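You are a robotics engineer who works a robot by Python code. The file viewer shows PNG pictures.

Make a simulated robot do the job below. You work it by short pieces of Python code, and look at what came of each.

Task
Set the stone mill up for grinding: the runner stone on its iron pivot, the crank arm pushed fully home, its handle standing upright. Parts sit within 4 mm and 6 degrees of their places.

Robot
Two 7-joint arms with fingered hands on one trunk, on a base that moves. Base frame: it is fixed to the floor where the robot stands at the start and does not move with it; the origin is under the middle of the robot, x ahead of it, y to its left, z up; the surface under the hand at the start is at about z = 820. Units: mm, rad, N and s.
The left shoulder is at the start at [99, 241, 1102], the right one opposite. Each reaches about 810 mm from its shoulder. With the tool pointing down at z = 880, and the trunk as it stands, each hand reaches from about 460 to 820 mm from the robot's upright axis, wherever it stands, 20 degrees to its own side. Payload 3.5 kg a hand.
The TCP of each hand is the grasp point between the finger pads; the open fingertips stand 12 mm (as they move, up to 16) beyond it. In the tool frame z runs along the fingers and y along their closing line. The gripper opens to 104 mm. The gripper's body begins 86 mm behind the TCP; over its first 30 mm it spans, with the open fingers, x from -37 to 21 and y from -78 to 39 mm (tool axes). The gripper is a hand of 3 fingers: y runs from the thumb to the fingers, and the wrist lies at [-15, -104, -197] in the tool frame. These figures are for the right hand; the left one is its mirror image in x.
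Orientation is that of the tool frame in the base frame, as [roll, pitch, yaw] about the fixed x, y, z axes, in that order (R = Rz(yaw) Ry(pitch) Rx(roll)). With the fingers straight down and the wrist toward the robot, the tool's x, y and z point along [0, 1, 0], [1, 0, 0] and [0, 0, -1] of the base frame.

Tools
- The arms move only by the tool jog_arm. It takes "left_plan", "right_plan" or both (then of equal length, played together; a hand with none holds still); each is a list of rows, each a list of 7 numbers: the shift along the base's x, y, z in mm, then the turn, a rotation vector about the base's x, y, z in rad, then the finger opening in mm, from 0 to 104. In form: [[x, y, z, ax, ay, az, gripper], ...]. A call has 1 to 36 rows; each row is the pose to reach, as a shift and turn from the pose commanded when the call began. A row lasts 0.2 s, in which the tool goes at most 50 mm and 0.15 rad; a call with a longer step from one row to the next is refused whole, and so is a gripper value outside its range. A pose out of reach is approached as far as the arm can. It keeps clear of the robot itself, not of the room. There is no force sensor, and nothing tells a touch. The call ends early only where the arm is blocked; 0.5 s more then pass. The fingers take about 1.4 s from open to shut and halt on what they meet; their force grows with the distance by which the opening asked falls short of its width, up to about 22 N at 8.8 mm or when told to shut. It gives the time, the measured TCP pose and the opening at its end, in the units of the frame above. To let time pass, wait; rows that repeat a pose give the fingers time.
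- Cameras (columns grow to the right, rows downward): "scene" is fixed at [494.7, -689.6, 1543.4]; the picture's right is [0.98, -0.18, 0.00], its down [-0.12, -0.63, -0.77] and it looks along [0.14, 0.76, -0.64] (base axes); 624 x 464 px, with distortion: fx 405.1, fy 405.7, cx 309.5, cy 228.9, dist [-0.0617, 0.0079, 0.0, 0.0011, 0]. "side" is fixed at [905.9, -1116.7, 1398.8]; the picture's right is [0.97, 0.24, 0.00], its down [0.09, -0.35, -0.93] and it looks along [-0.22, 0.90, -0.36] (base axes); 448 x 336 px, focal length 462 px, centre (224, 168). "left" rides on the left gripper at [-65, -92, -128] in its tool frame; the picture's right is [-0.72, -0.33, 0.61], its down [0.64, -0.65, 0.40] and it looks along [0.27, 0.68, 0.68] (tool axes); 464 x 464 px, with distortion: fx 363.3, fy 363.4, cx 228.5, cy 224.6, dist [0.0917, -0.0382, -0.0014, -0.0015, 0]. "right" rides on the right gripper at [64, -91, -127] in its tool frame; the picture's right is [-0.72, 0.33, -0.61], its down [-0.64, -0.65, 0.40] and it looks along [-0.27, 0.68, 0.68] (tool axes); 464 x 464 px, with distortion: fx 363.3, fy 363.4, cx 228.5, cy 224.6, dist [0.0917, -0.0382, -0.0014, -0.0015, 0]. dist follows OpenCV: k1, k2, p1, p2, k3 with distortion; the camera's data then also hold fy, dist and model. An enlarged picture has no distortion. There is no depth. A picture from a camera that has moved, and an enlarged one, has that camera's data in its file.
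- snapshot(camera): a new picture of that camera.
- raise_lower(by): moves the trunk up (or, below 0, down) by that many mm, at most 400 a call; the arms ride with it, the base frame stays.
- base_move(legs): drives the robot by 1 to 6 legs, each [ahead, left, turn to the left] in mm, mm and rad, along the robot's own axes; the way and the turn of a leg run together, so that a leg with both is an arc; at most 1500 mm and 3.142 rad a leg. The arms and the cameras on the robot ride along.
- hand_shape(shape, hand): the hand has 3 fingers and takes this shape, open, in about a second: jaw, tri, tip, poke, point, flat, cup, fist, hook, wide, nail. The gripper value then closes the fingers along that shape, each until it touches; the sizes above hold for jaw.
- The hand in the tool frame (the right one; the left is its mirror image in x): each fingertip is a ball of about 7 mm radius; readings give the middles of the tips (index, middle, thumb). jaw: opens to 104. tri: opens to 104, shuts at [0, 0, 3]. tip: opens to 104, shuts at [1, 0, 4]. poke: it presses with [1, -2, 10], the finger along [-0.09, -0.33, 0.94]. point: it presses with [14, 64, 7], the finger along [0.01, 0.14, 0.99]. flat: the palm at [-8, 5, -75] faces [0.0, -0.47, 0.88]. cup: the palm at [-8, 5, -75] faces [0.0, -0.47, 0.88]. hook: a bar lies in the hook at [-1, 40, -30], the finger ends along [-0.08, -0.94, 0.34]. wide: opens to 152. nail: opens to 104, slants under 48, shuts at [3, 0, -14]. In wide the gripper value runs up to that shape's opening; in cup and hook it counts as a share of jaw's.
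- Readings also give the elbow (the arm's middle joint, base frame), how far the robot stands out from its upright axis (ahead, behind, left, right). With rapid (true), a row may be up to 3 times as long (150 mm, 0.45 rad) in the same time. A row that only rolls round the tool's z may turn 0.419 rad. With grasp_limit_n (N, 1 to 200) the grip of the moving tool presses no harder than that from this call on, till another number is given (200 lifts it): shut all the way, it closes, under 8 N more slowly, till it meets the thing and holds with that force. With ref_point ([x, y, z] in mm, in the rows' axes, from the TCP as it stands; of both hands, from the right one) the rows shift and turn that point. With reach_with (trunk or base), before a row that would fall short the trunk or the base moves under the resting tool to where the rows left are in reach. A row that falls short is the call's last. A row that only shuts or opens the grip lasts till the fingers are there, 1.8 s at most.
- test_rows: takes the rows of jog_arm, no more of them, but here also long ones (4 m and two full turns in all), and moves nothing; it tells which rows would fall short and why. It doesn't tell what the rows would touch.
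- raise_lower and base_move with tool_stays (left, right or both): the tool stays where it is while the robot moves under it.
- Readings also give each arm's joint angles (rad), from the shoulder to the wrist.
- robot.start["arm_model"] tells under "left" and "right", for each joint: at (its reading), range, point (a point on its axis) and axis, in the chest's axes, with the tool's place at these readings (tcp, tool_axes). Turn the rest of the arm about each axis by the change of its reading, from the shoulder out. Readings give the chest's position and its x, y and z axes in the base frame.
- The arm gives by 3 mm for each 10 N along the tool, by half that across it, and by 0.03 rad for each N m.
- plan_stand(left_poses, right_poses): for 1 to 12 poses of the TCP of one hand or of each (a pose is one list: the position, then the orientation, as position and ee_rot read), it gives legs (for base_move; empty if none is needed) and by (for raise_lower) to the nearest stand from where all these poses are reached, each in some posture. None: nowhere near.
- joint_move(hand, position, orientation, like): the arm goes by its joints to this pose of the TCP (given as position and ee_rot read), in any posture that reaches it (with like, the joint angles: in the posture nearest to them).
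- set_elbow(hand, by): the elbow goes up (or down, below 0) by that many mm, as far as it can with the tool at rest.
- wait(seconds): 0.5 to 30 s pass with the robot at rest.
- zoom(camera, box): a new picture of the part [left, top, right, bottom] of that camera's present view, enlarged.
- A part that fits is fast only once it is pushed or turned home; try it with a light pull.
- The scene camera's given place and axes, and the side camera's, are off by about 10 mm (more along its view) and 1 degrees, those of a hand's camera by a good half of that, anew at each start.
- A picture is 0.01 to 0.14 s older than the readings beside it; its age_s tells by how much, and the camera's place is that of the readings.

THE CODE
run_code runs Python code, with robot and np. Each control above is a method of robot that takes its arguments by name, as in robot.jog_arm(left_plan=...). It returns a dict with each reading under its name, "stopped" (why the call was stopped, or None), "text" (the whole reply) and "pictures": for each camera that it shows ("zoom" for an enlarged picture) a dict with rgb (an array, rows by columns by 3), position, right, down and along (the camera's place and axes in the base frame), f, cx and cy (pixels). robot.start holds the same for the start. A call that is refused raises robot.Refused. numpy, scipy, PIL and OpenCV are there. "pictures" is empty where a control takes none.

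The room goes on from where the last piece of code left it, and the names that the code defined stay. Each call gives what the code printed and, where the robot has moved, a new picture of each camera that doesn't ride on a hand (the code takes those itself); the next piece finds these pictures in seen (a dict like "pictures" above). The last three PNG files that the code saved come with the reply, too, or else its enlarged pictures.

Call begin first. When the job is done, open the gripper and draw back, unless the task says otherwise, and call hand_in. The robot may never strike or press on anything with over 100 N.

Request:
begin()

```text
The code runs in /workdir/runs/start0.
time: 0.0
left_position: [443.4, 302.1, 1136.3]
left_ee_rot: [-3.14, -0.001, 1.57]
left_finger_gap: 103.7
left_shape: jaw
left_fingertips: [[-5.9, 57.9, 2.3], [11.2, 58.8, 4.7], [-0.3, -58.8, 1.0]]
left_joint angles: [1.827, 1.056, -0.674, 2.087, 1.478, -2.011, 0.878]
left_elbow: [261.8, 495.2, 1129.7]
right_position: [549.0, -142.4, 1116.3]
right_ee_rot: [-3.141, 0.001, 1.571]
right_finger_gap: 103.8
right_shape: jaw
right_fingertips: [[5.6, 58.2, 3.1], [-10.5, 59.0, 3.5], [-0.4, -59.4, 2.4]]
right_joint angles: [1.829, 0.469, -0.866, 1.763, 1.066, -2.011, 0.983]
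right_elbow: [376.4, -354.4, 1128.2]
trunk travel left (down, up): [-200.0, 554.0]
robot x, y, heading: [1.3, 0.3, -0.0]
stands out: [625.0, 240.0, 571.0, 432.0]
chest position: [79.7, -0.5, 1105.8]
chest axes: [[0.9752, 0.0, -0.2213], [0.0, 1.0, 0.0], [0.2213, 0.0, 0.9752]]
at 0 s; pictures: scene, side
```

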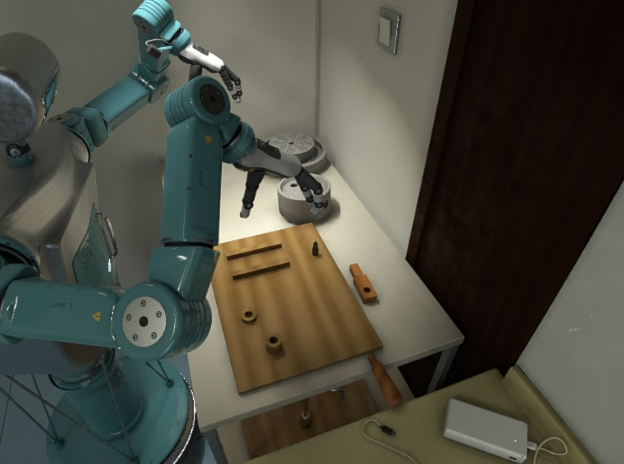

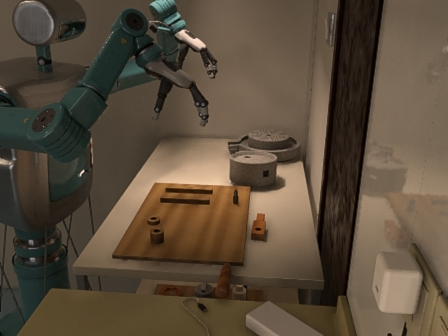

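```python
from PIL import Image
import numpy as np, cv2
def save(p,name,scale=1):
    im=Image.fromarray(np.asarray(p['rgb']).astype(np.uint8))
    if scale!=1: im=im.resize((int(im.width*scale),int(im.height*scale)),Image.LANCZOS)
    im.save(name)
z=robot.zoom(camera='scene',box=[240,120,360,240]); save(z['pictures']['zoom'],'a.png')
print({k:v for k,v in z['pictures']['zoom'].items() if k!='rgb'}, z['pictures']['zoom']['rgb'].shape)
z=robot.zoom(camera='scene',box=[200,210,420,430]); save(z['pictures']['zoom'],'b.png')
z=robot.zoom(camera='side',box=[210,110,320,200]); save(z['pictures']['zoom'],'c.png')
print(robot.start.keys())
print(robot.start['arm_model'])
```

```text
{'position': array([ 494.7, -689.6, 1543.4]), 'right': array([ 0.9836, -0.1802,  0.    ]), 'down': array([-0.1151, -0.6282, -0.7695]), 'along': array([ 0.1387,  0.7569, -0.6386]), 'f': 1540.5, 'cx': 348.5, 'cy': 416.2, 'age_s': 0.029} (458, 624, 3)
dict_keys(['stopped', 'text', 'time', 'left_position', 'left_ee_rot', 'left_finger_gap', 'left_shape', 'left_fingertips', 'left_joint angles', 'left_elbow', 'right_position', 'right_ee_rot', 'right_finger_gap', 'right_shape', 'right_fingertips', 'right_joint angles', 'right_elbow', 'trunk travel left (down, up)', 'robot x, y, heading', 'stands out', 'chest position', 'chest axes', 'pictures', 'arm_model'])
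{'left': {'at': [1.82788, 1.0561, -0.67317, 2.08689, 1.47794, -2.0101, 0.87842], 'range': [[-1.15192, 2.96706], [-0.40143, 2.56563], [-2.56563, 2.56563], [0.03491, 2.51327], [-2.86234, 2.86234], [-2.00713, 2.00713], [-3.00197, 3.00197]], 'point': [[20.0, 173.5, 0.0], [20.0, 240.5, 0.0], [63.1, 319.3, 11.3], [173.0, 494.2, 63.4], [193.8, 449.6, 143.0], [203.0, 317.7, 278.5], [245.0, 317.7, 243.0]], 'axis': [[0.0, -1.0, 0.0], [-0.2542, 0.0, 0.9672], [-0.4761, -0.8704, -0.1251], [0.8167, -0.3849, -0.43], [-0.0487, 0.6965, -0.7159], [-0.4969, -0.6387, -0.5875], [-0.7635, -0.0002, 0.6459]], 'slides': [False, False, False, False, False, False, False], 'tcp': [348.5, 302.6, 109.3], 'tool_axes': [[-0.0003, 1.0, -0.0002], [0.9753, 0.0004, 0.221], [0.221, -0.0001, -0.9753]]}, 'right': {'at': [1.82911, 0.47002, -0.86568, 1.76278, 1.06552, -2.0101, 0.9821], 'range': [[-1.15192, 2.96706], [-0.40143, 2.56563], [-2.56563, 2.56563], [0.03491, 2.51327], [-2.86234, 2.86234], [-2.00713, 2.00713], [-3.00197, 3.00197]], 'point': [[20.0, -173.5, 0.0], [20.0, -240.5, 0.0], [98.0, -281.5, 20.6], [284.8, -357.6, 89.2], [310.1, -299.6, 158.2], [310.2, -157.0, 282.8], [352.1, -157.1, 247.2]], 'axis': [[0.0, -1.0, 0.0], [0.2554, 0.0, -0.9668], [0.862, -0.4528, 0.2277], [-0.4782, -0.5778, 0.6614], [0.0004, 0.7529, 0.6581], [0.537, -0.5553, 0.635], [0.7633, -0.0005, -0.646]], 'slides': [False, False, False, False, False, False, False], 'tcp': [455.6, -142.0, 113.4], 'tool_axes': [[0.0004, 1.0, -0.0003], [0.9753, -0.0003, 0.2208], [0.2208, -0.0004, -0.9753]]}}
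at 0 s; pictures: a.png, b.png, c.png
```

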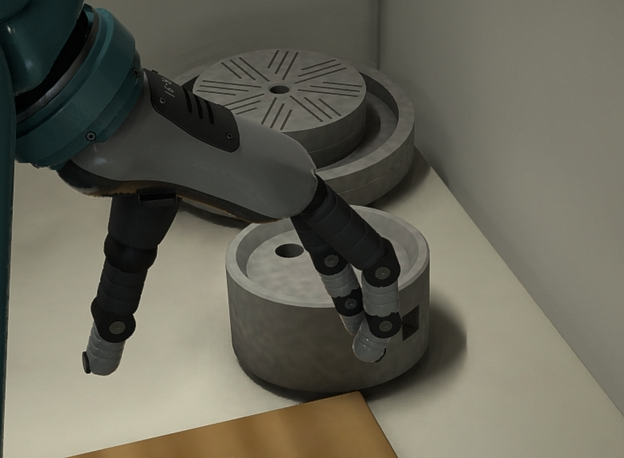

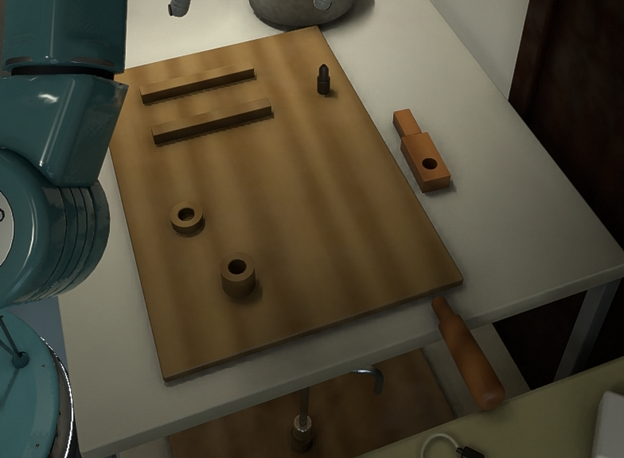

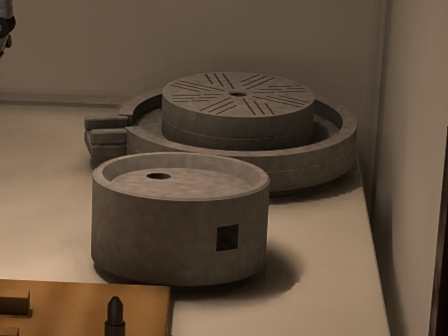

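```python
z=robot.zoom(camera='side',box=[205,180,290,250]); save(z['pictures']['zoom'],'a.png')
z=robot.zoom(camera='side',box=[180,235,290,320]); save(z['pictures']['zoom'],'b.png')
l=robot.snapshot(camera='left')['pictures']['left']; r=robot.snapshot(camera='right')['pictures']['right']
Image.fromarray(np.hstack([l['rgb'],r['rgb']])).resize((1392,696)).save('c.png')
print({k:v for k,v in r.items() if k!='rgb'})
print({k:v for k,v in robot.start['pictures']['scene'].items() if k!='rgb'})
```

```text
{'position': array([ 458.8,  -77. , 1241.5]), 'right': array([ 0.3256, -0.7201,  0.6127]), 'down': array([-0.6545, -0.6394, -0.4035]), 'along': array([ 0.6823, -0.2696, -0.6796]), 'f': 363.3, 'cx': 228.5, 'cy': 224.6, 'fy': 363.4, 'dist': array([ 0.0917, -0.0382, -0.0014, -0.0015,  0.    ]), 'model': 'radial', 'age_s': 0.037}
{'position': array([ 494.7, -689.6, 1543.4]), 'right': array([ 0.9836, -0.1802,  0.    ]), 'down': array([-0.1151, -0.6282, -0.7695]), 'along': array([ 0.1387,  0.7569, -0.6386]), 'f': 405.1, 'cx': 309.5, 'cy': 228.9, 'fy': 405.7, 'dist': array([-0.0617,  0.0079,  0.    ,  0.0011,  0.    ]), 'model': 'radial', 'age_s': 0.029}
at 0 s; pictures: a.png, b.png, c.png
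```

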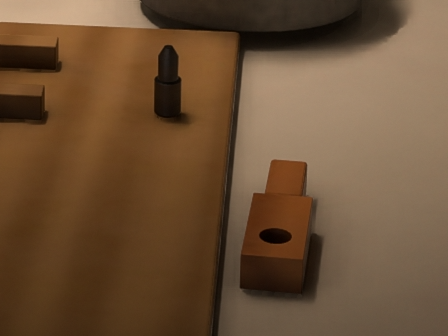

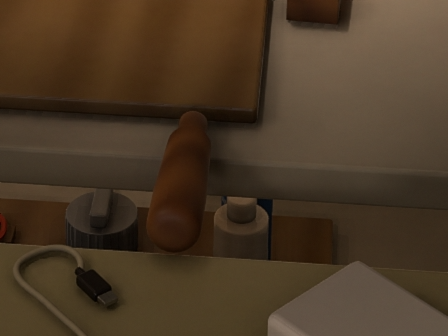

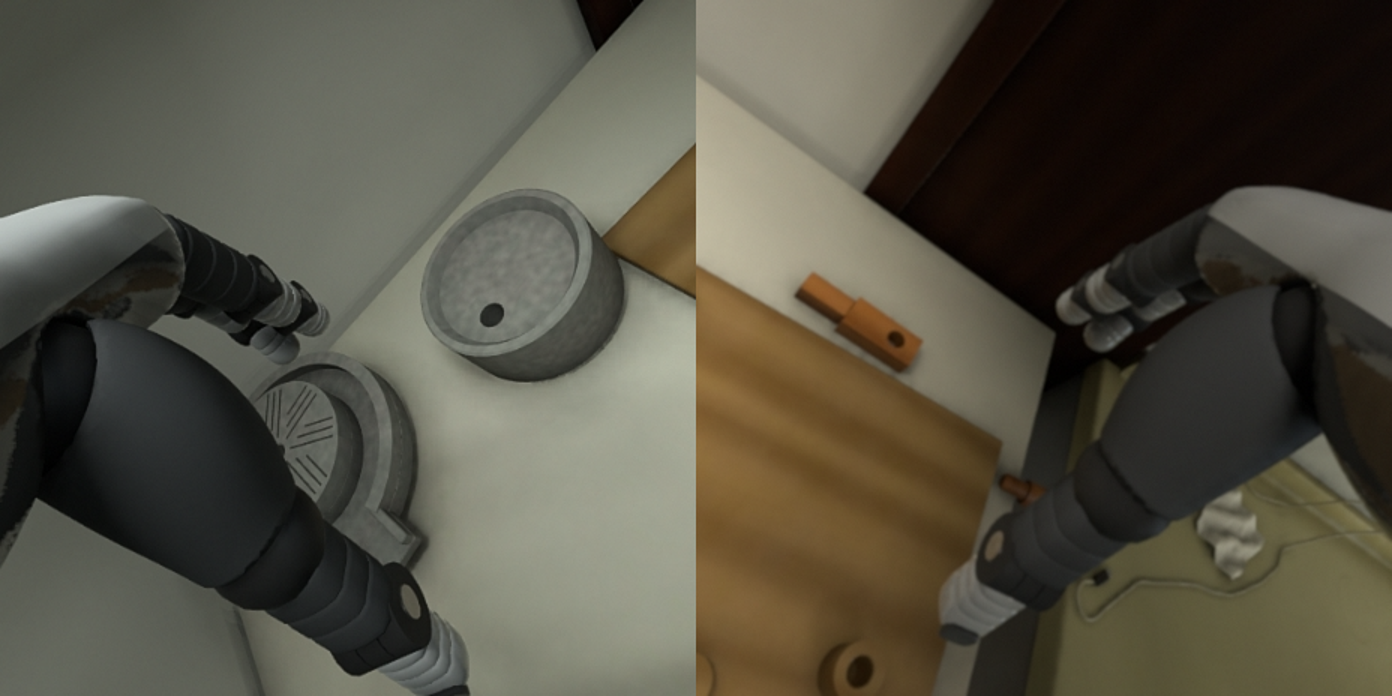

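```python
from scipy.spatial.transform import Rotation as Rot
def ray(p,u,v):
    f=p['f']; fy=p.get('fy',f)
    if 'dist' in p and p['dist'] is not None:
        K=np.array([[f,0,p['cx']],[0,fy,p['cy']],[0,0,1.]])
        xy=cv2.undistortPoints(np.array([[[u,v]]],dtype=np.float64),K,np.array(p['dist'],dtype=float))[0,0]
    else: xy=np.array([(u-p['cx'])/f,(v-p['cy'])/fy])
    d=np.array(p['right'])*xy[0]+np.array(p['down'])*xy[1]+np.array(p['along'])
    return np.array(p['position'],float),d/np.linalg.norm(d)
def onz(p,u,v,z):
    o,d=ray(p,u,v); return o+d*(z-o[2])/d[2]
def tri(*obs):
    A=np.zeros((3,3));b=np.zeros(3);rs=[]
    for p,u,v in obs:
        o,d=ray(p,u,v);M=np.eye(3)-np.outer(d,d);A+=M;b+=M@o;rs.append((o,M))
    X=np.linalg.solve(A,b)
    return X,[round(float(np.linalg.norm(M@(X-o))),1) for o,M in rs]
def proj(p,X):
    X=np.atleast_2d(np.array(X,float))-np.array(p['position'])
    x=X@np.array(p['right']);y=X@np.array(p['down']);z=X@np.array(p['along'])
    x=x/z;y=y/z
    if 'dist' in p and p['dist'] is not None:
        k1,k2,p1,p2,k3=p['dist'];r2=x*x+y*y;c=1+k1*r2+k2*r2*r2+k3*r2**3
        x,y=x*c+2*p1*x*y+p2*(r2+2*x*x),y*c+p1*(r2+2*y*y)+2*p2*x*y
    return np.stack([p['f']*x+p['cx'],p.get('fy',p['f'])*y+p['cy']],1)
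np.set_printoptions(precision=1,suppress=True,linewidth=150)
S=robot.start['pictures']['scene'];D=robot.start['pictures']['side']
def Z(cam,box): return robot.zoom(camera=cam,box=box)['pictures']['zoom']
s1=Z('scene',[240,120,360,240]); s2=Z('scene',[200,210,420,430]); d1=Z('side',[210,110,320,200]); d2=Z('side',[205,180,290,250]); d3=Z('side',[180,235,290,320])
L0=l;R0=r
print('bed hole',tri((s1,279,89),(d1,238,94)))
print('feed hole',tri((s1,289,250),(d1,158,176)),tri((s1,289,250),(d1,158,176),(L0,491/1.5,315/1.5)))
print('mortise',tri((s1,411,322),(d1,227,238)))
print('pivot tip',tri((s2,324,65),(d2,168,45)))
print('pivot base',tri((s2,324,92),(d2,168,113)))
print('arm hole',tri((s2,430,163),(d2,275,235)),tri((s2,430,163),(d2,275,235),(R0,(896-696)/1.5,338/1.5)))
print('board corner',tri((s2,463,280),(d3,257,107)),tri((s2,318,27),(d2,238,33)))
print('handle tip',tri((s2,439,300),(d3,194,118)))
print('handle end',tri((s2,491,399),(d3,173,231)))
print('tenon end',tri((s2,401,111),(d2,289,161)))
```

```text
bed hole (array([662.4, 586. , 867.1]), [1.8, 1.8])
feed hole (array([631. , 319. , 868.1]), [1.6, 1.6]) (array([631.9, 265.7, 893. ]), [12.0, 10.5, 6.1])
mortise (array([709.5, 228.1, 852. ]), [2.6, 2.6])
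pivot tip (array([648.1,  64.6, 861.1]), [1.4, 1.4])
pivot base (array([648.5,  63.5, 816.5]), [1.0, 1.0])
arm hole (array([741.5, -87.1, 827.4]), [2.6, 2.6]) (array([ 739.8, -111.3,  845.4]), [9.8, 7.1, 5.1])
board corner (array([ 733. , -236.5,  820.2]), [1.0, 1.0]) (array([666. , 196.8, 814.4]), [1.2, 1.2])
handle tip (array([ 701.3, -255.3,  820.5]), [2.1, 2.1])
handle end (array([ 716.2, -361.8,  823. ]), [2.3, 2.3])
tenon end (array([732.8,   4.4, 824.3]), [1.7, 1.7])
at 0 s; pictures: 011_zoom.png, 012_zoom.png, 013_zoom.png
```

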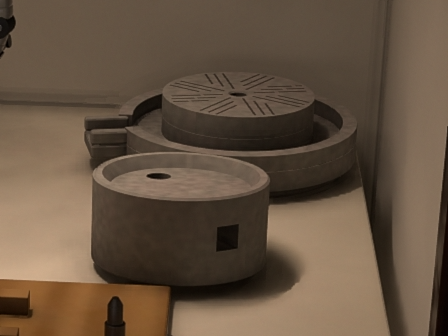

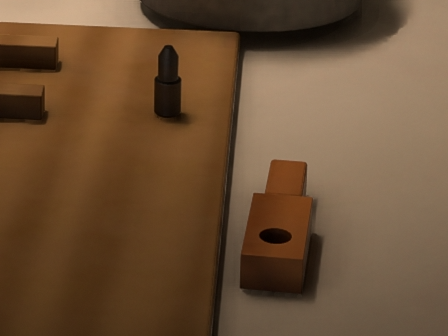

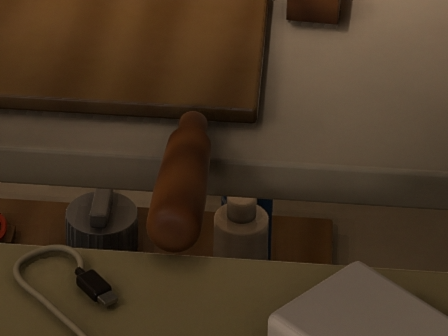

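```python
import pickle,os
ST={'r':robot.start}
def upd(r):
    ST['r']=r
    if r.get('stopped'): print('STOPPED:',r['stopped'])
    return r
def pose(h,r=None):
    r=r or ST['r']
    return np.array(r[h+'_position'],float),Rot.from_euler('xyz',r[h+'_ee_rot']).as_matrix()
CMD={h:pose(h) for h in('left','right')}
GR={'left':104,'right':104}
def sync(h=None):
    for k in ([h] if h else ['left','right']): CMD[k]=pose(k)
RD=np.array([[0,1,0],[1,0,0],[0,0,-1.]]).T   # columns: tool x,y,z
def Rz(d): return Rot.from_euler('z',d,degrees=True).as_matrix()
def Ry(d): return Rot.from_euler('y',d,degrees=True).as_matrix()
def Rx(d): return Rot.from_euler('x',d,degrees=True).as_matrix()
def rows_to(h,wps,step=40,astep=0.12,g=None):
    p0,R0=CMD[h];rows=[];pc,Rc=p0,R0;gg=GR[h] if g is None else g
    for w in wps:
        p=np.array(w[0],float) if w[0] is not None else pc
        R=w[1] if len(w)>1 and w[1] is not None else Rc
        if len(w)>2 and w[2] is not None: gg=w[2]
        rv=Rot.from_matrix(R@Rc.T).as_rotvec()
        n=max(1,int(np.ceil(max(np.linalg.norm(p-pc)/step,np.linalg.norm(rv)/astep)-1e-9)))
        for i in range(1,n+1):
            t=i/n;Ri=Rot.from_rotvec(rv*t).as_matrix()@Rc
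            rows.append([float(v) for v in list(pc+(p-pc)*t-p0)+list(Rot.from_matrix(Ri@R0.T).as_rotvec())]+[float(gg)])
        pc,Rc=p,R
    return rows,(pc,Rc),gg
def go(h,p=None,R=None,g=None,step=40,astep=0.12,wps=None,quiet=False,**kw):
    wps=wps or [(p,R,g)]
    rows,end,gg=rows_to(h,wps,step,astep)
    if len(rows)>36: raise ValueError('too many rows %d'%len(rows))
    r=upd(robot.jog_arm(**{h+'_plan':rows},**kw))
    GR[h]=gg
    pm,Rm=pose(h)
    e=pm-end[0];ea=np.degrees(Rot.from_matrix(Rm@end[1].T).as_rotvec())
    if r.get('stopped'): sync(h); print(r['text'])
    else: CMD[h]=end
    if not quiet: print(h,'at',pm,'err',e,'ang',ea,'gap',r[h+'_finger_gap'])
    return r
def test(h,p=None,R=None,wps=None):
    rows,end,gg=rows_to(h,wps or [(p,R,None)],1e9,1.0)
    r=robot.test_rows(**{h+'_plan':rows}); return r['text']
PICS={}
def snap(h,name=None):
    r=robot.snapshot(camera=h);p=r['pictures'][h]
    if h in('left','right'): p['tcp']=pose(h); p['hand']=h
    if name: PICS[name]=p
    return p
def zm(h,box,name=None):
    p=Z(h,[int(b) for b in box])
    if h in('left','right'): p['tcp']=pose(h); p['hand']=h
    if name: PICS[name]=p
    return p
def mont(ps,name,scale=1.5):
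    ims=[np.asarray(p['rgb'] if isinstance(p,dict) else p) for p in ps]
    H=max(i.shape[0] for i in ims)
    ims=[np.pad(i,((0,H-i.shape[0]),(0,0),(0,0))) for i in ims]
    im=Image.fromarray(np.hstack(ims).astype(np.uint8))
    im.resize((int(im.width*scale),int(im.height*scale)),Image.LANCZOS).save(name)
PICS['L0']=L0;PICS['R0']=R0;L0['tcp']=pose('left');L0['hand']='left';R0['tcp']=pose('right');R0['hand']='right'
print(test('right',[600,-250,1020],RD))
print(test('right',[600,-50,1020],RD))
print(test('left',[560,450,1050],RD))
print(test('left',[560,250,1050],RD))
```

```text
every row is in reach
right fingertips at the last pose, as now bent (base frame): [[658.0, -244.0, 1017.0], [659.0, -261.0, 1016.0], [541.0, -250.0, 1018.0]]
every row is in reach
right fingertips at the last pose, as now bent (base frame): [[658.0, -44.0, 1017.0], [659.0, -61.0, 1016.0], [541.0, -50.0, 1018.0]]
every row is in reach
left fingertips at the last pose, as now bent (base frame): [[618.0, 445.0, 1046.0], [619.0, 462.0, 1045.0], [501.0, 450.0, 1047.0]]
every row is in reach
left fingertips at the last pose, as now bent (base frame): [[618.0, 245.0, 1046.0], [619.0, 262.0, 1045.0], [501.0, 250.0, 1047.0]]
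at 0 s; pictures: scene, side
```

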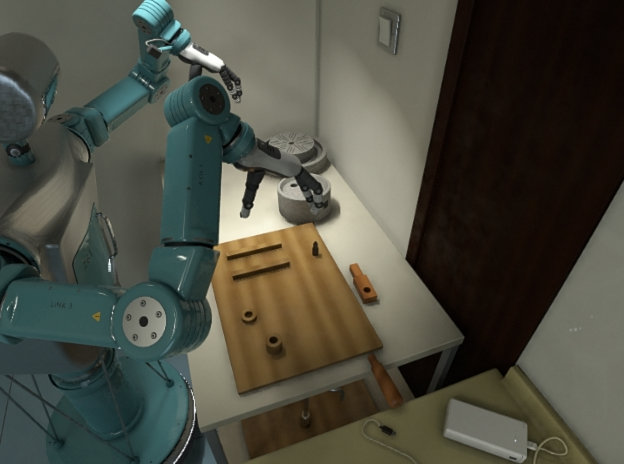

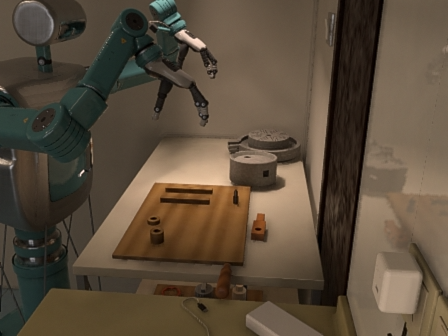

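```python
go('right',[600,-340,1000],RD); a=snap('right','R1')
go('right',[620,-170,980],RD); b=snap('right','R2')
go('right',[560,-20,980],RD); c=snap('right','R3')
mont([a],'a.png',2);mont([b],'b.png',2);mont([c],'c.png',2)
```

```text
right at [ 600.2 -337.8 1000.2] err [0.2 2.2 0.2] ang [-0.1  0.   0.1] gap 103.8
right at [ 621.1 -169.3  979. ] err [ 1.1  0.7 -1. ] ang [-0.2  0.  -0.1] gap 103.8
right at [561.6 -21.6 977.9] err [ 1.6 -1.6 -2.1] ang [-0.2  0.  -0.1] gap 103.8
at 5 s; pictures: scene, side, a.png, b.png, c.png
```

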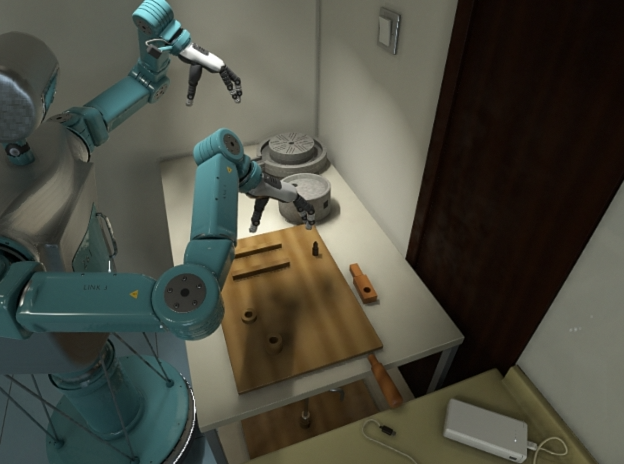

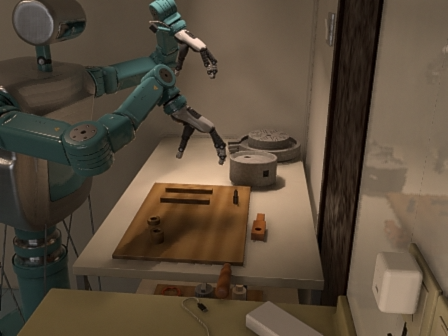

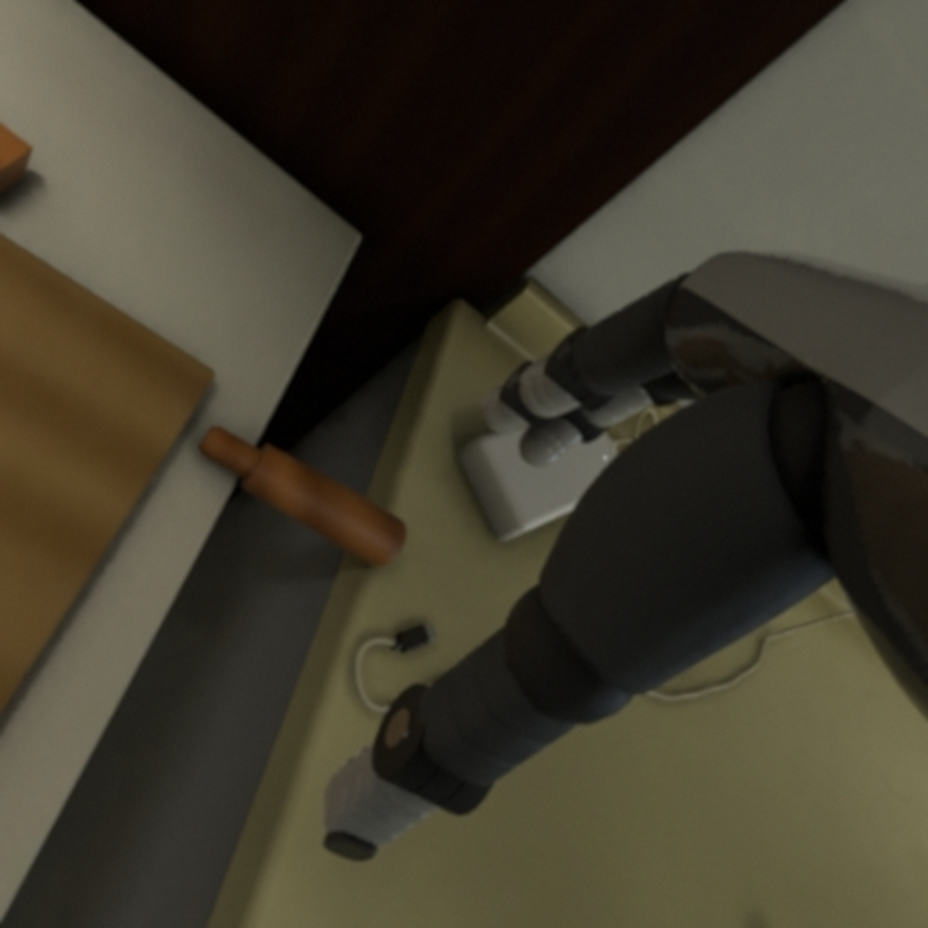

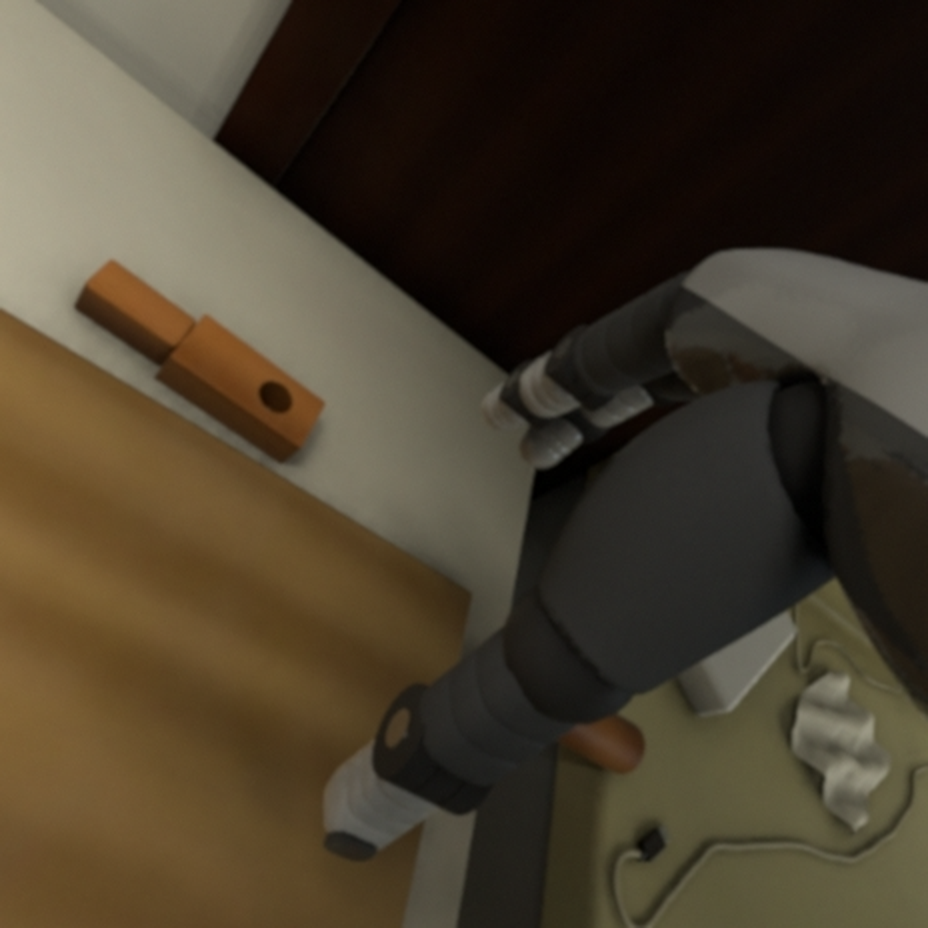

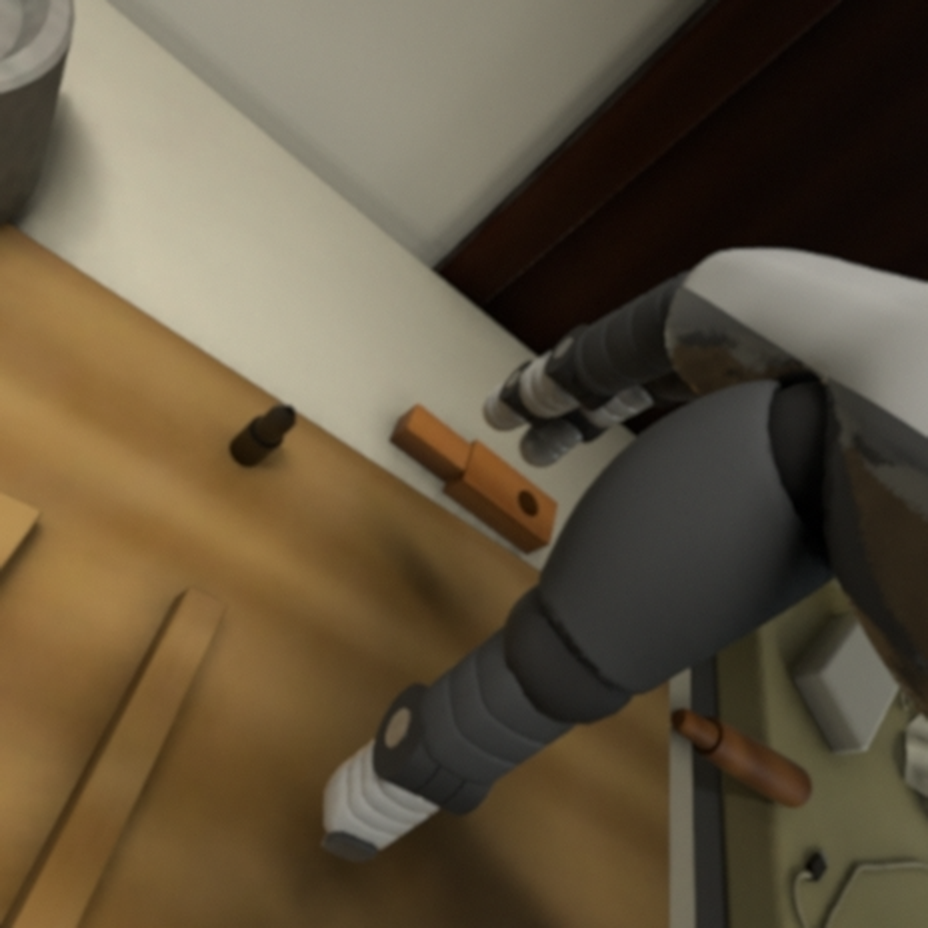

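```python
P=PICS
def t2(*obs): return tri(*[(P[n],u/2-0.25,v/2-0.25) for n,u,v in obs])
print('board corner',t2(('R1',213,373),('R2',470,595)))
print('handle tip',t2(('R1',211,441),('R3',682,721)))
print('handle end',t2(('R1',390,542),('R2',630,748),('R3',797,790)))
print('table corner',t2(('R1',362,236),('R2',540,400)))
print('arm hole',t2(('R2',276,397),('R3',528,502)),tri((P['R2'],138,198.5),(P['R3'],264,251),(R0,(896-696)/1.5,338/1.5)))
print('arm top far corner',t2(('R1',31,150),('R2',324,405),('R3',557,504)))
print('tenon top far corner',t2(('R2',113,260),('R3',418,405)))
print('shoulder top far corner',t2(('R2',207,316),('R3',477,441)))
print('plug',t2(('R1',412,638),('R2',652,843),('R3',816,866)))
print('powerbank corner',t2(('R1',503,540),('R2',700,714),('R3',836,751)))
for z in (800,806,812):
    print(z,onz(P['R1'],181,118,z),onz(P['R1'],0,455,z),onz(P['R1'],38,0,z))
print('pivot',tri((P['R3'],289/2,410/2),(s2,324,65),(d2,168,45)),onz(P['R3'],246/2,452/2,820))
```

```text
board corner (array([ 738.8, -258.2,  827.3]), [0.8, 0.8])
handle tip (array([ 711.1, -278.5,  819.8]), [0.6, 0.6])
handle end (array([ 724.5, -379. ,  829.6]), [0.8, 3.1, 2.9])
table corner (array([ 928.4, -265.3,  803.9]), [0.8, 0.8])
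arm hole (array([ 756.9, -121.4,  826.7]), [0.8, 0.8]) (array([ 752.4, -119.6,  830.5]), [2.4, 0.4, 2.2])
arm top far corner (array([ 767.3, -139. ,  831.9]), [1.0, 2.2, 1.4])
tenon top far corner (array([755.7, -32.9, 828. ]), [1.5, 1.5])
shoulder top far corner (array([766.6, -74.7, 827.3]), [1.3, 1.3])
plug (array([ 697.7, -419.8,  815.1]), [1.0, 2.8, 1.9])
powerbank corner (array([ 792.3, -450.1,  813.1]), [0.7, 2.0, 1.5])
800 [ 932.1 -265.7  800. ] [ 532.6 -328.9  800. ] [904.1 -65.8 800. ]
806 [ 924.3 -265.8  806. ] [ 532.2 -327.8  806. ] [896.9 -69.6 806. ]
812 [ 916.5 -265.9  812. ] [ 531.8 -326.8  812. ] [889.6 -73.4 812. ]
pivot (array([648.9,  29.8, 882.5]), [5.0, 10.4, 8.6]) [664.6  22.6 820. ]
at 5 s; pictures: none, as the robot has not moved
```

```python
for nm,(u,v) in dict(farleft=(162,160),nearleft=(200,428),nearright=(464,338),wallcorner=(318,139),deskL=(247,462),deskR=(495,371),board_nl=(238,392),board_nr=(383,345),board_fr=(312,223)).items():
    print(nm,onz(S,u,v,808))
for nm,(u,v) in dict(farleft=(161,138),nearleft=(72,266),nearright=(324,280),farright=(300,143)).items():
    print(nm,onz(D,u,v,808))
go('right',[560,-100,1060],RD)
go('left',[520,400,1060],RD); a=snap('left','L1')
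go('left',[520,500,1060],Rz(20)@RD); b=snap('left','L2')
mont([a],'a.png',2);mont([b],'b.png',2)
print(ST['r']['text'])
```

```text
farleft [198.9 662.3 808. ]
nearleft [ 357.8 -336.2  808. ]
nearright [ 917. -242.  808.]
wallcorner [785.6 714.5 808. ]
deskL [ 437.7 -408.9  808. ]
deskR [ 942.7 -328.6  808. ]
board_nl [ 429.7 -277.4  808. ]
board_nr [ 738.4 -225.4  808. ]
board_fr [666.3 207.  808. ]
farleft [200.4 620.9 808. ]
nearleft [ 353.4 -329.3  808. ]
nearright [ 912.8 -245.8  808. ]
farright [774.8 694.6 808. ]
right at [ 559.8  -99.7 1059.2] err [-0.2  0.3 -0.8] ang [-0.1  0.1  0.1] gap 103.8
left at [ 521.   400.3 1057.5] err [ 1.   0.3 -2.5] ang [ 0.1  0.2 -0. ] gap 103.7
left at [ 521.9  498.2 1058.8] err [ 1.9 -1.8 -1.2] ang [ 0.1 -0.   0.3] gap 103.7
time: 8.3
left_position: [521.9, 498.2, 1058.8]
left_ee_rot: [3.141, -0.001, 1.925]
left_finger_gap: 103.7
left_shape: jaw
left_fingertips: [[-5.9, 57.9, 2.3], [11.2, 58.8, 4.7], [-0.3, -58.8, 1.0]]
left_joint angles: [1.611, 1.351, -0.834, 1.703, 1.208, -1.606, 0.579]
left_elbow: [186.9, 530.7, 1107.6]
right_position: [560.3, -101.6, 1060.0]
right_ee_rot: [-3.141, 0.001, 1.571]
right_finger_gap: 103.8
right_shape: jaw
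right_fingertips: [[5.6, 58.2, 3.1], [-10.5, 59.0, 3.5], [-0.4, -59.4, 2.4]]
right_joint angles: [1.874, 0.482, -1.159, 1.791, 1.107, -1.785, 1.155]
right_elbow: [378.3, -356.5, 1136.6]
left joints allow a turn about the tool's z of: [1.571, -1.92]
trunk travel left (down, up): [-200.0, 554.0]
robot x, y, heading: [1.3, 0.3, -0.0]
stands out: [636.0, 240.0, 593.0, 426.0]
chest position: [78.9, -0.5, 1107.4]
chest axes: [[0.9757, 0.0, -0.219], [0.0, 1.0, 0.0001], [0.219, -0.0001, 0.9757]]
at 8 s; pictures: scene, side, a.png, b.png
```

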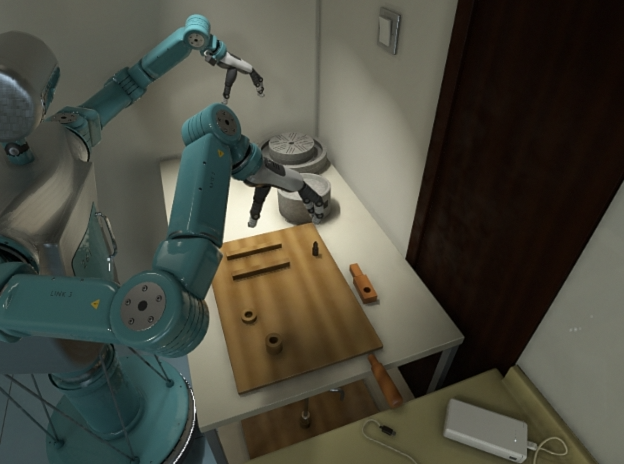

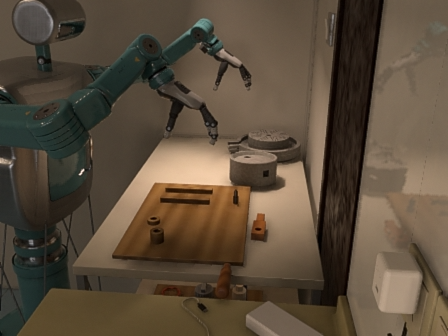

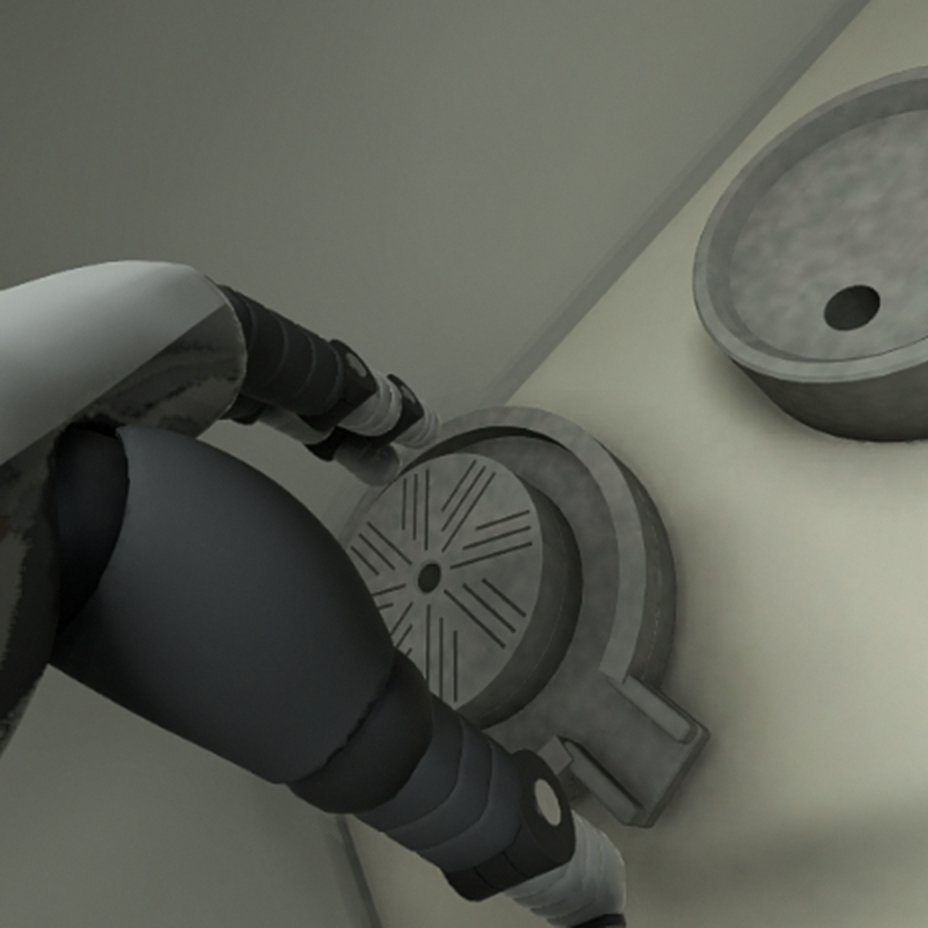

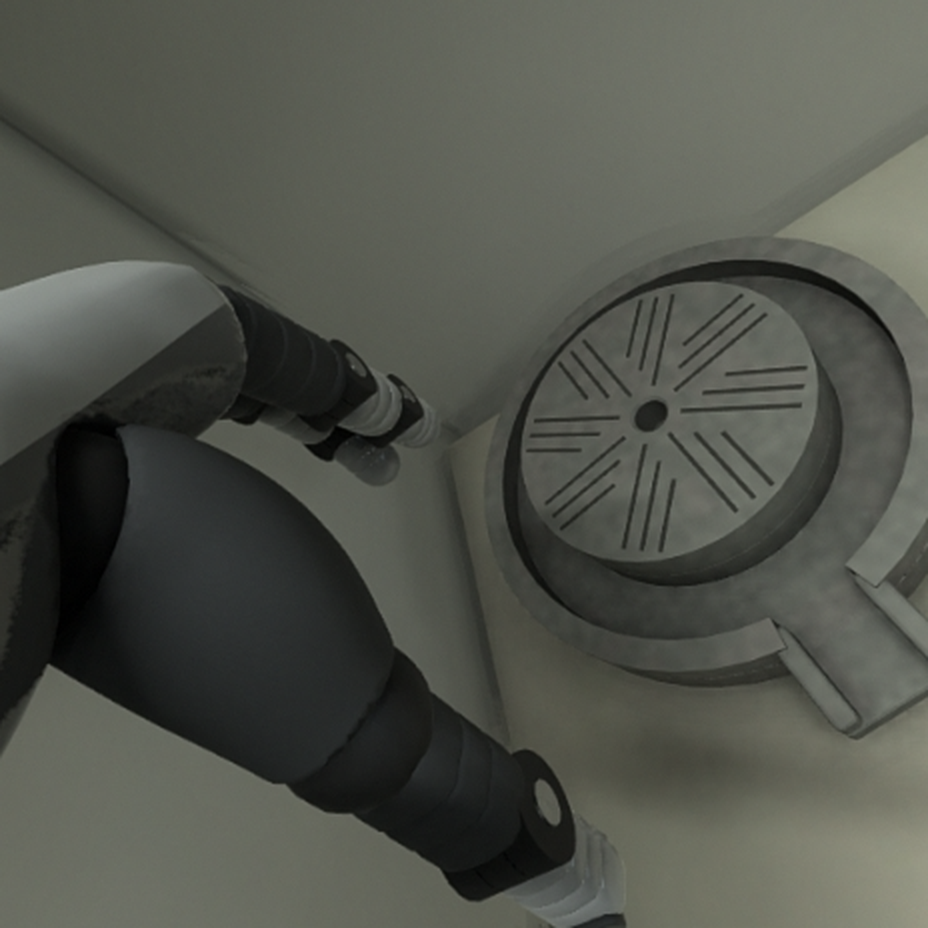

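```python
print('bed hole',t2(('L1',429,577),('L2',651,414)))
print('feed hole',tri((P['L1'],852/2,307/2),(L0,491/1.5,315/1.5)))
zb=zm('left',[240,110,464,334],'L2z')
go('left',[520,330,1040],RD); a=snap('left','L3'); 
go('left',[560,250,1040],Rz(15)@RD); b=snap('left','L4')
mont([a],'a.png',2);mont([b],'b.png',2);mont([zb],'c.png',2)
```

```text
bed hole (array([660. , 499.1, 897.4]), [0.3, 0.3])
feed hole (array([633.2, 260.4, 886.7]), [0.0, 0.0])
left at [ 520.9  331.1 1039.5] err [ 0.9  1.1 -0.5] ang [ 0.  -0.3  0. ] gap 103.7
left at [ 558.7  250.  1037.3] err [-1.3  0.  -2.7] ang [-0.1  0.1  0.1] gap 103.7
at 11 s; pictures: scene, side, a.png, b.png, c.png
```

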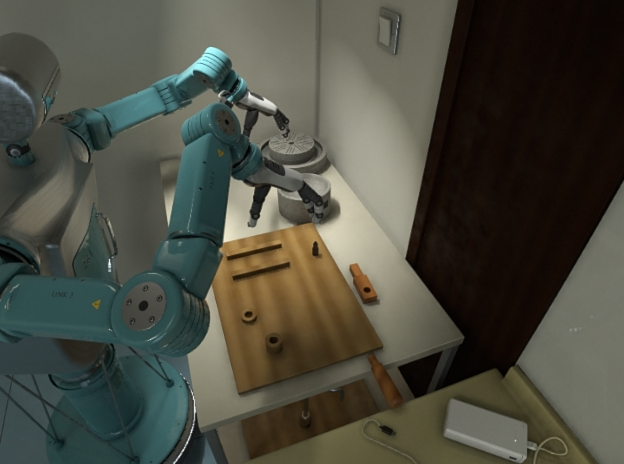

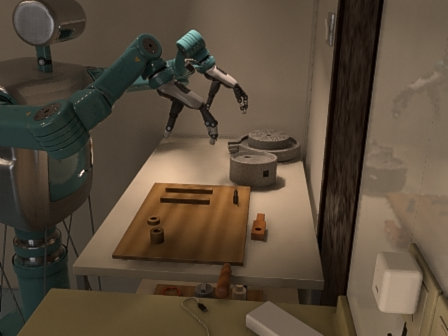

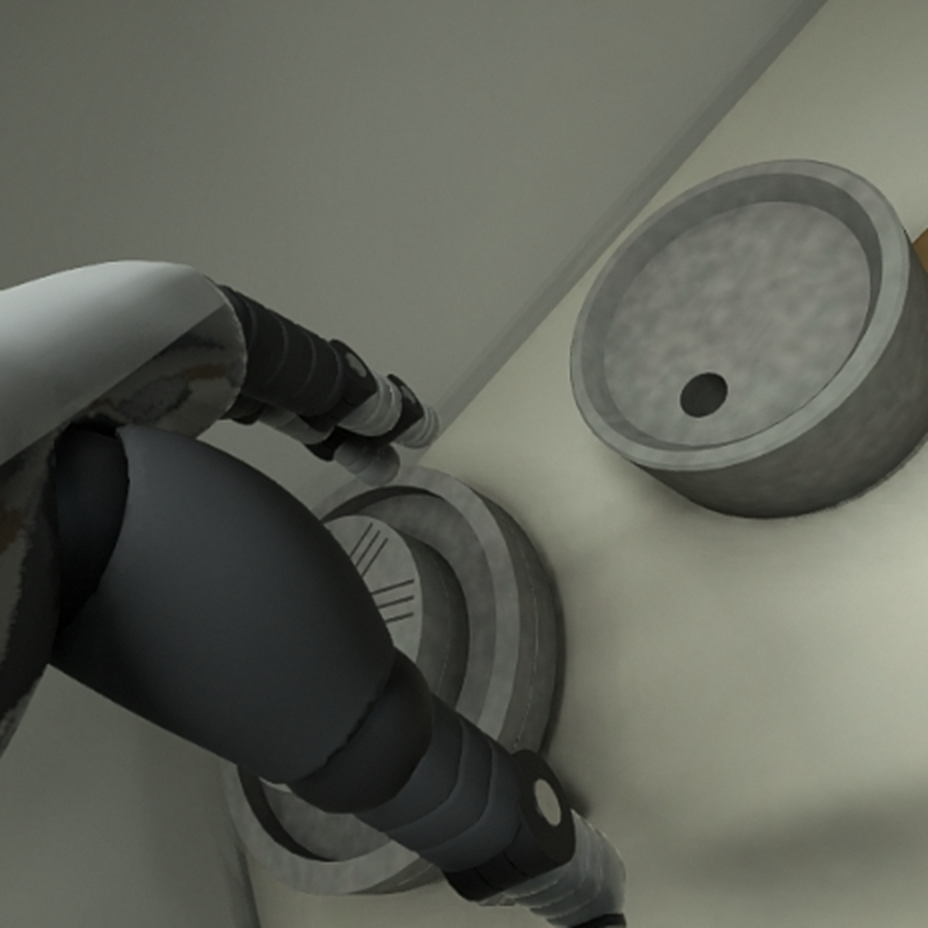

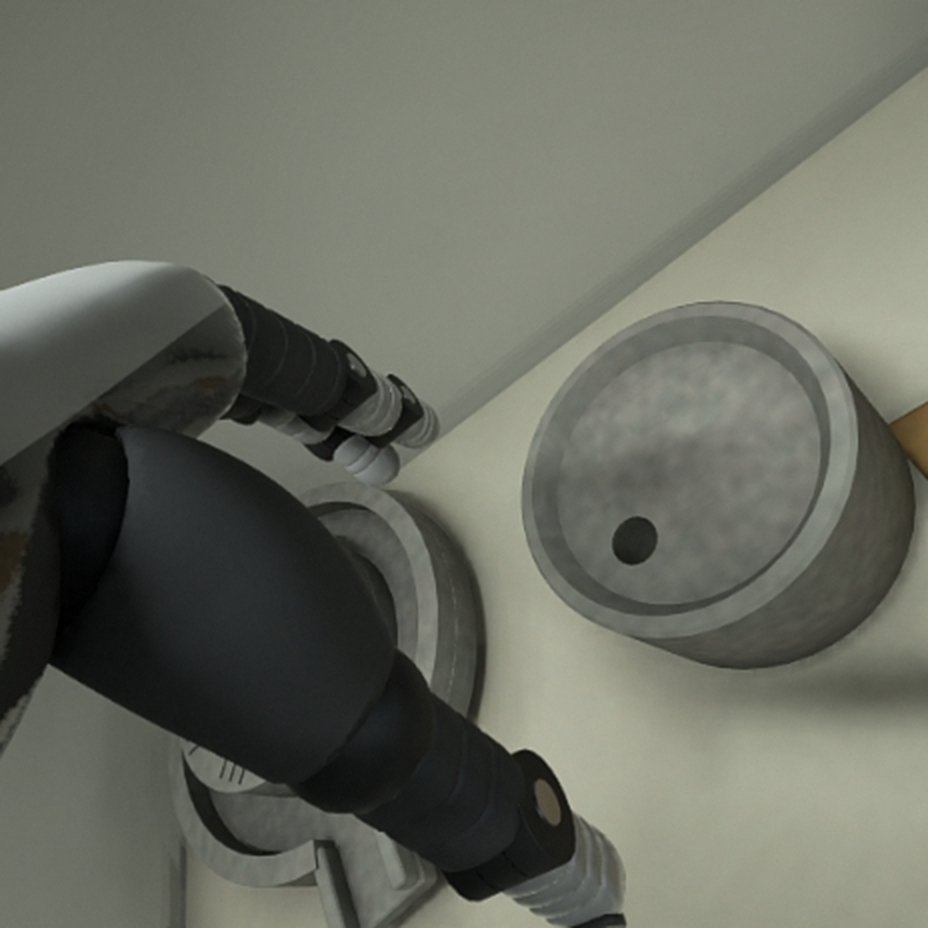

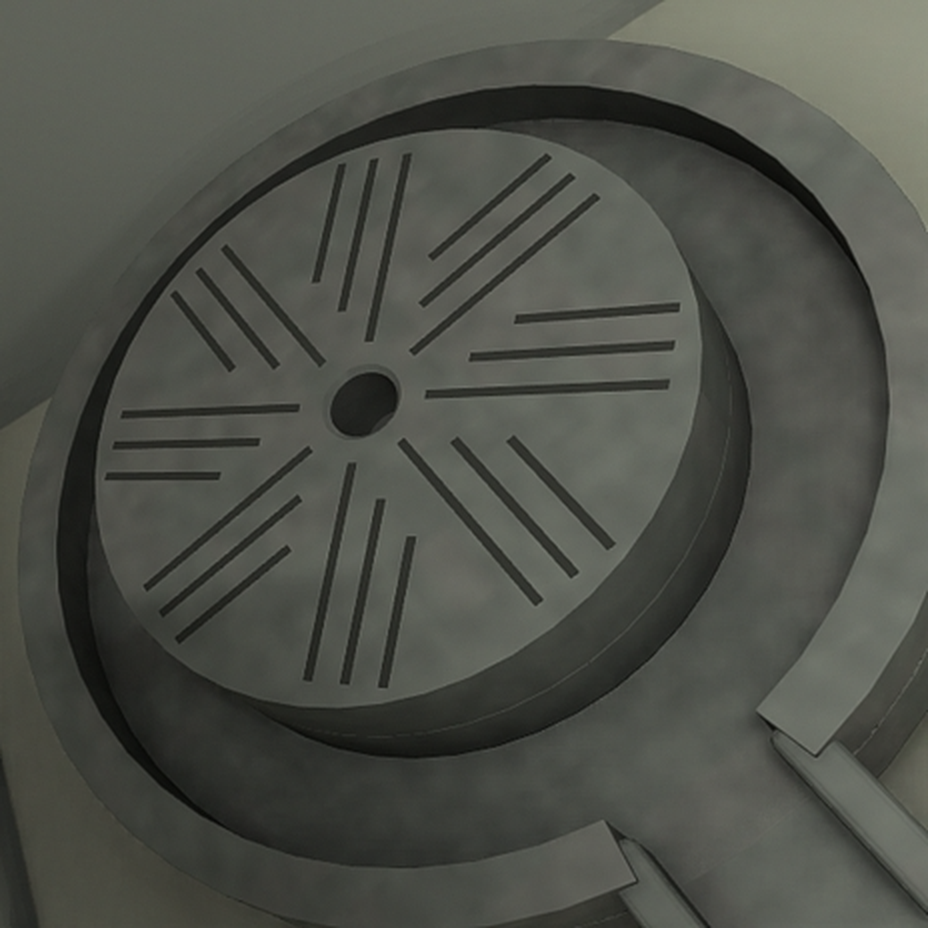

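```python
from scipy.optimize import least_squares
def fitcirc(obs,x0,fixz=None):
    def res(x):
        z=fixz if fixz is not None else x[2]
        return np.array([np.linalg.norm(onz(p,u,v,z)[:2]-x[:2])-x[3] for p,pts in obs for u,v in pts]+([x[2]-fixz] if fixz is not None else []))
    s=least_squares(res,x0); return s.x,np.abs(s.fun).max()
def h2(pts,s=2): return [((u+0.5)/s-0.5,(v+0.5)/s-0.5) for u,v in pts]
o=[(P['L3'],h2([(570,360),(792,159),(912,255),(680,471),(612,256),(700,183),(820,420)])),
   (P['L4'],h2([(523,490),(720,301),(859,430),(660,639),(580,360),(560,595),(790,580)])),
   (P['L1'],h2([(693,275),(820,382),(800,120),(920,66)])),
   (L0,h2([(420,290),(530,188),(590,240),(483,358)],1.5))]
print('runner top',fitcirc(o,[660,240,900,70]))
print('feed',t2(('L1',852,307),('L3',704,395),('L4',634,540)))
print('bed top',fitcirc([(P['L2z'],h2([(96,490),(455,128),(702,340),(320,708),(560,620),(200,250)]))],[660,500,897,70],fixz=897))
print('bed hole ch',fitcirc([(P['L2z'],h2([(323,408),(370,365),(403,397),(355,440)]))],[660,500,897,7],fixz=897))
print('bed hole',fitcirc([(P['L2z'],h2([(330,408),(370,373),(397,400),(358,436)]))],[660,500,895,7],fixz=895))
print('basin rim',fitcirc([(P['L2z'],h2([(18,570),(580,38),(200,210),(800,105),(400,925),(900,660)])),(P['L3'],h2([(420,466),(515,580),(340,893),(228,800)])),(P['L4'],h2([(345,482),(438,600),(180,800)]))],[660,500,860,110]))
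print('runner bottom',fitcirc([(P['L4'],h2([(745,668),(850,630),(914,500),(890,585)])),(P['L3'],h2([(765,518),(850,500),(915,455)]))],[660,240,815,70],fixz=815))
print('wall L2', onz(P['L2'],450/2,450/2,808),onz(P['L2'],510/2,740/2,808),onz(P['L2'],927/2,135/2,808),onz(P['L2'],455/2,447/2,808))
```

```text
runner top (array([658.4, 232.5, 898.5,  75.9]), np.float64(4.628950704385247))
feed (array([634.1, 260.3, 886.6]), [0.4, 0.4, 0.1])
bed top (array([660. , 499.9, 897. ,  73.9]), np.float64(0.19121525269152073))
bed hole ch (array([659.6, 499.7, 897. ,   9.8]), np.float64(0.14547004403102548))
bed hole (array([660.4, 500.4, 895. ,   8.3]), np.float64(0.12059561201287394))
basin rim (array([664.7, 501.9, 865.9, 117.6]), np.float64(4.794674335306766))
runner bottom (array([661.4, 229.8, 815. ,  73.5]), np.float64(1.1963496218746883))
wall L2 [765.9 687.5 808. ] [548.9 656.5 808. ] [821.8 340.  808. ] [766.5 682.5 808. ]
at 11 s; pictures: none, as the robot has not moved
```

```python
def hray(p,u,v):
    o,d=ray(p,u,v); n=np.array([-d[1],d[0]]);n/=np.linalg.norm(n); return n,n@o[:2]
rows=[hray(P['L2'],100/2,185/2),hray(P['L2'],0,118/2),hray(S,319,60),hray(s1,380,30)]
A=np.array([r_[0] for r_ in rows]);b=np.array([r_[1] for r_ in rows]);c=np.linalg.lstsq(A,b,rcond=None)[0];print(c,A@c-b)
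th=np.radians(9.0);U=np.array([np.cos(th),np.sin(th),0]);V=np.array([-np.sin(th),np.cos(th),0])
def uv(p): return np.array([p[0]*U[0]+p[1]*U[1],p[0]*V[0]+p[1]*V[1]])
print('corner uv',uv(c),'mill',uv([660,500]),'runner',uv([660,231]))
z1=Z('scene',[100,100,340,280]);z2=Z('scene',[0,280,250,464]);z3=Z('side',[0,180,160,336])
save(z1,'a.png',1.5);save(z2,'b.png',1.5);save(z3,'c.png',1.5)
```

```text
[776.5 675.9] [ 0.3 -0.3  0.4 -0.4]
corner uv [872.7 546.1] mill [730.1 390.6] runner [688.  124.9]
at 11 s; pictures: a.png, b.png, c.png
```

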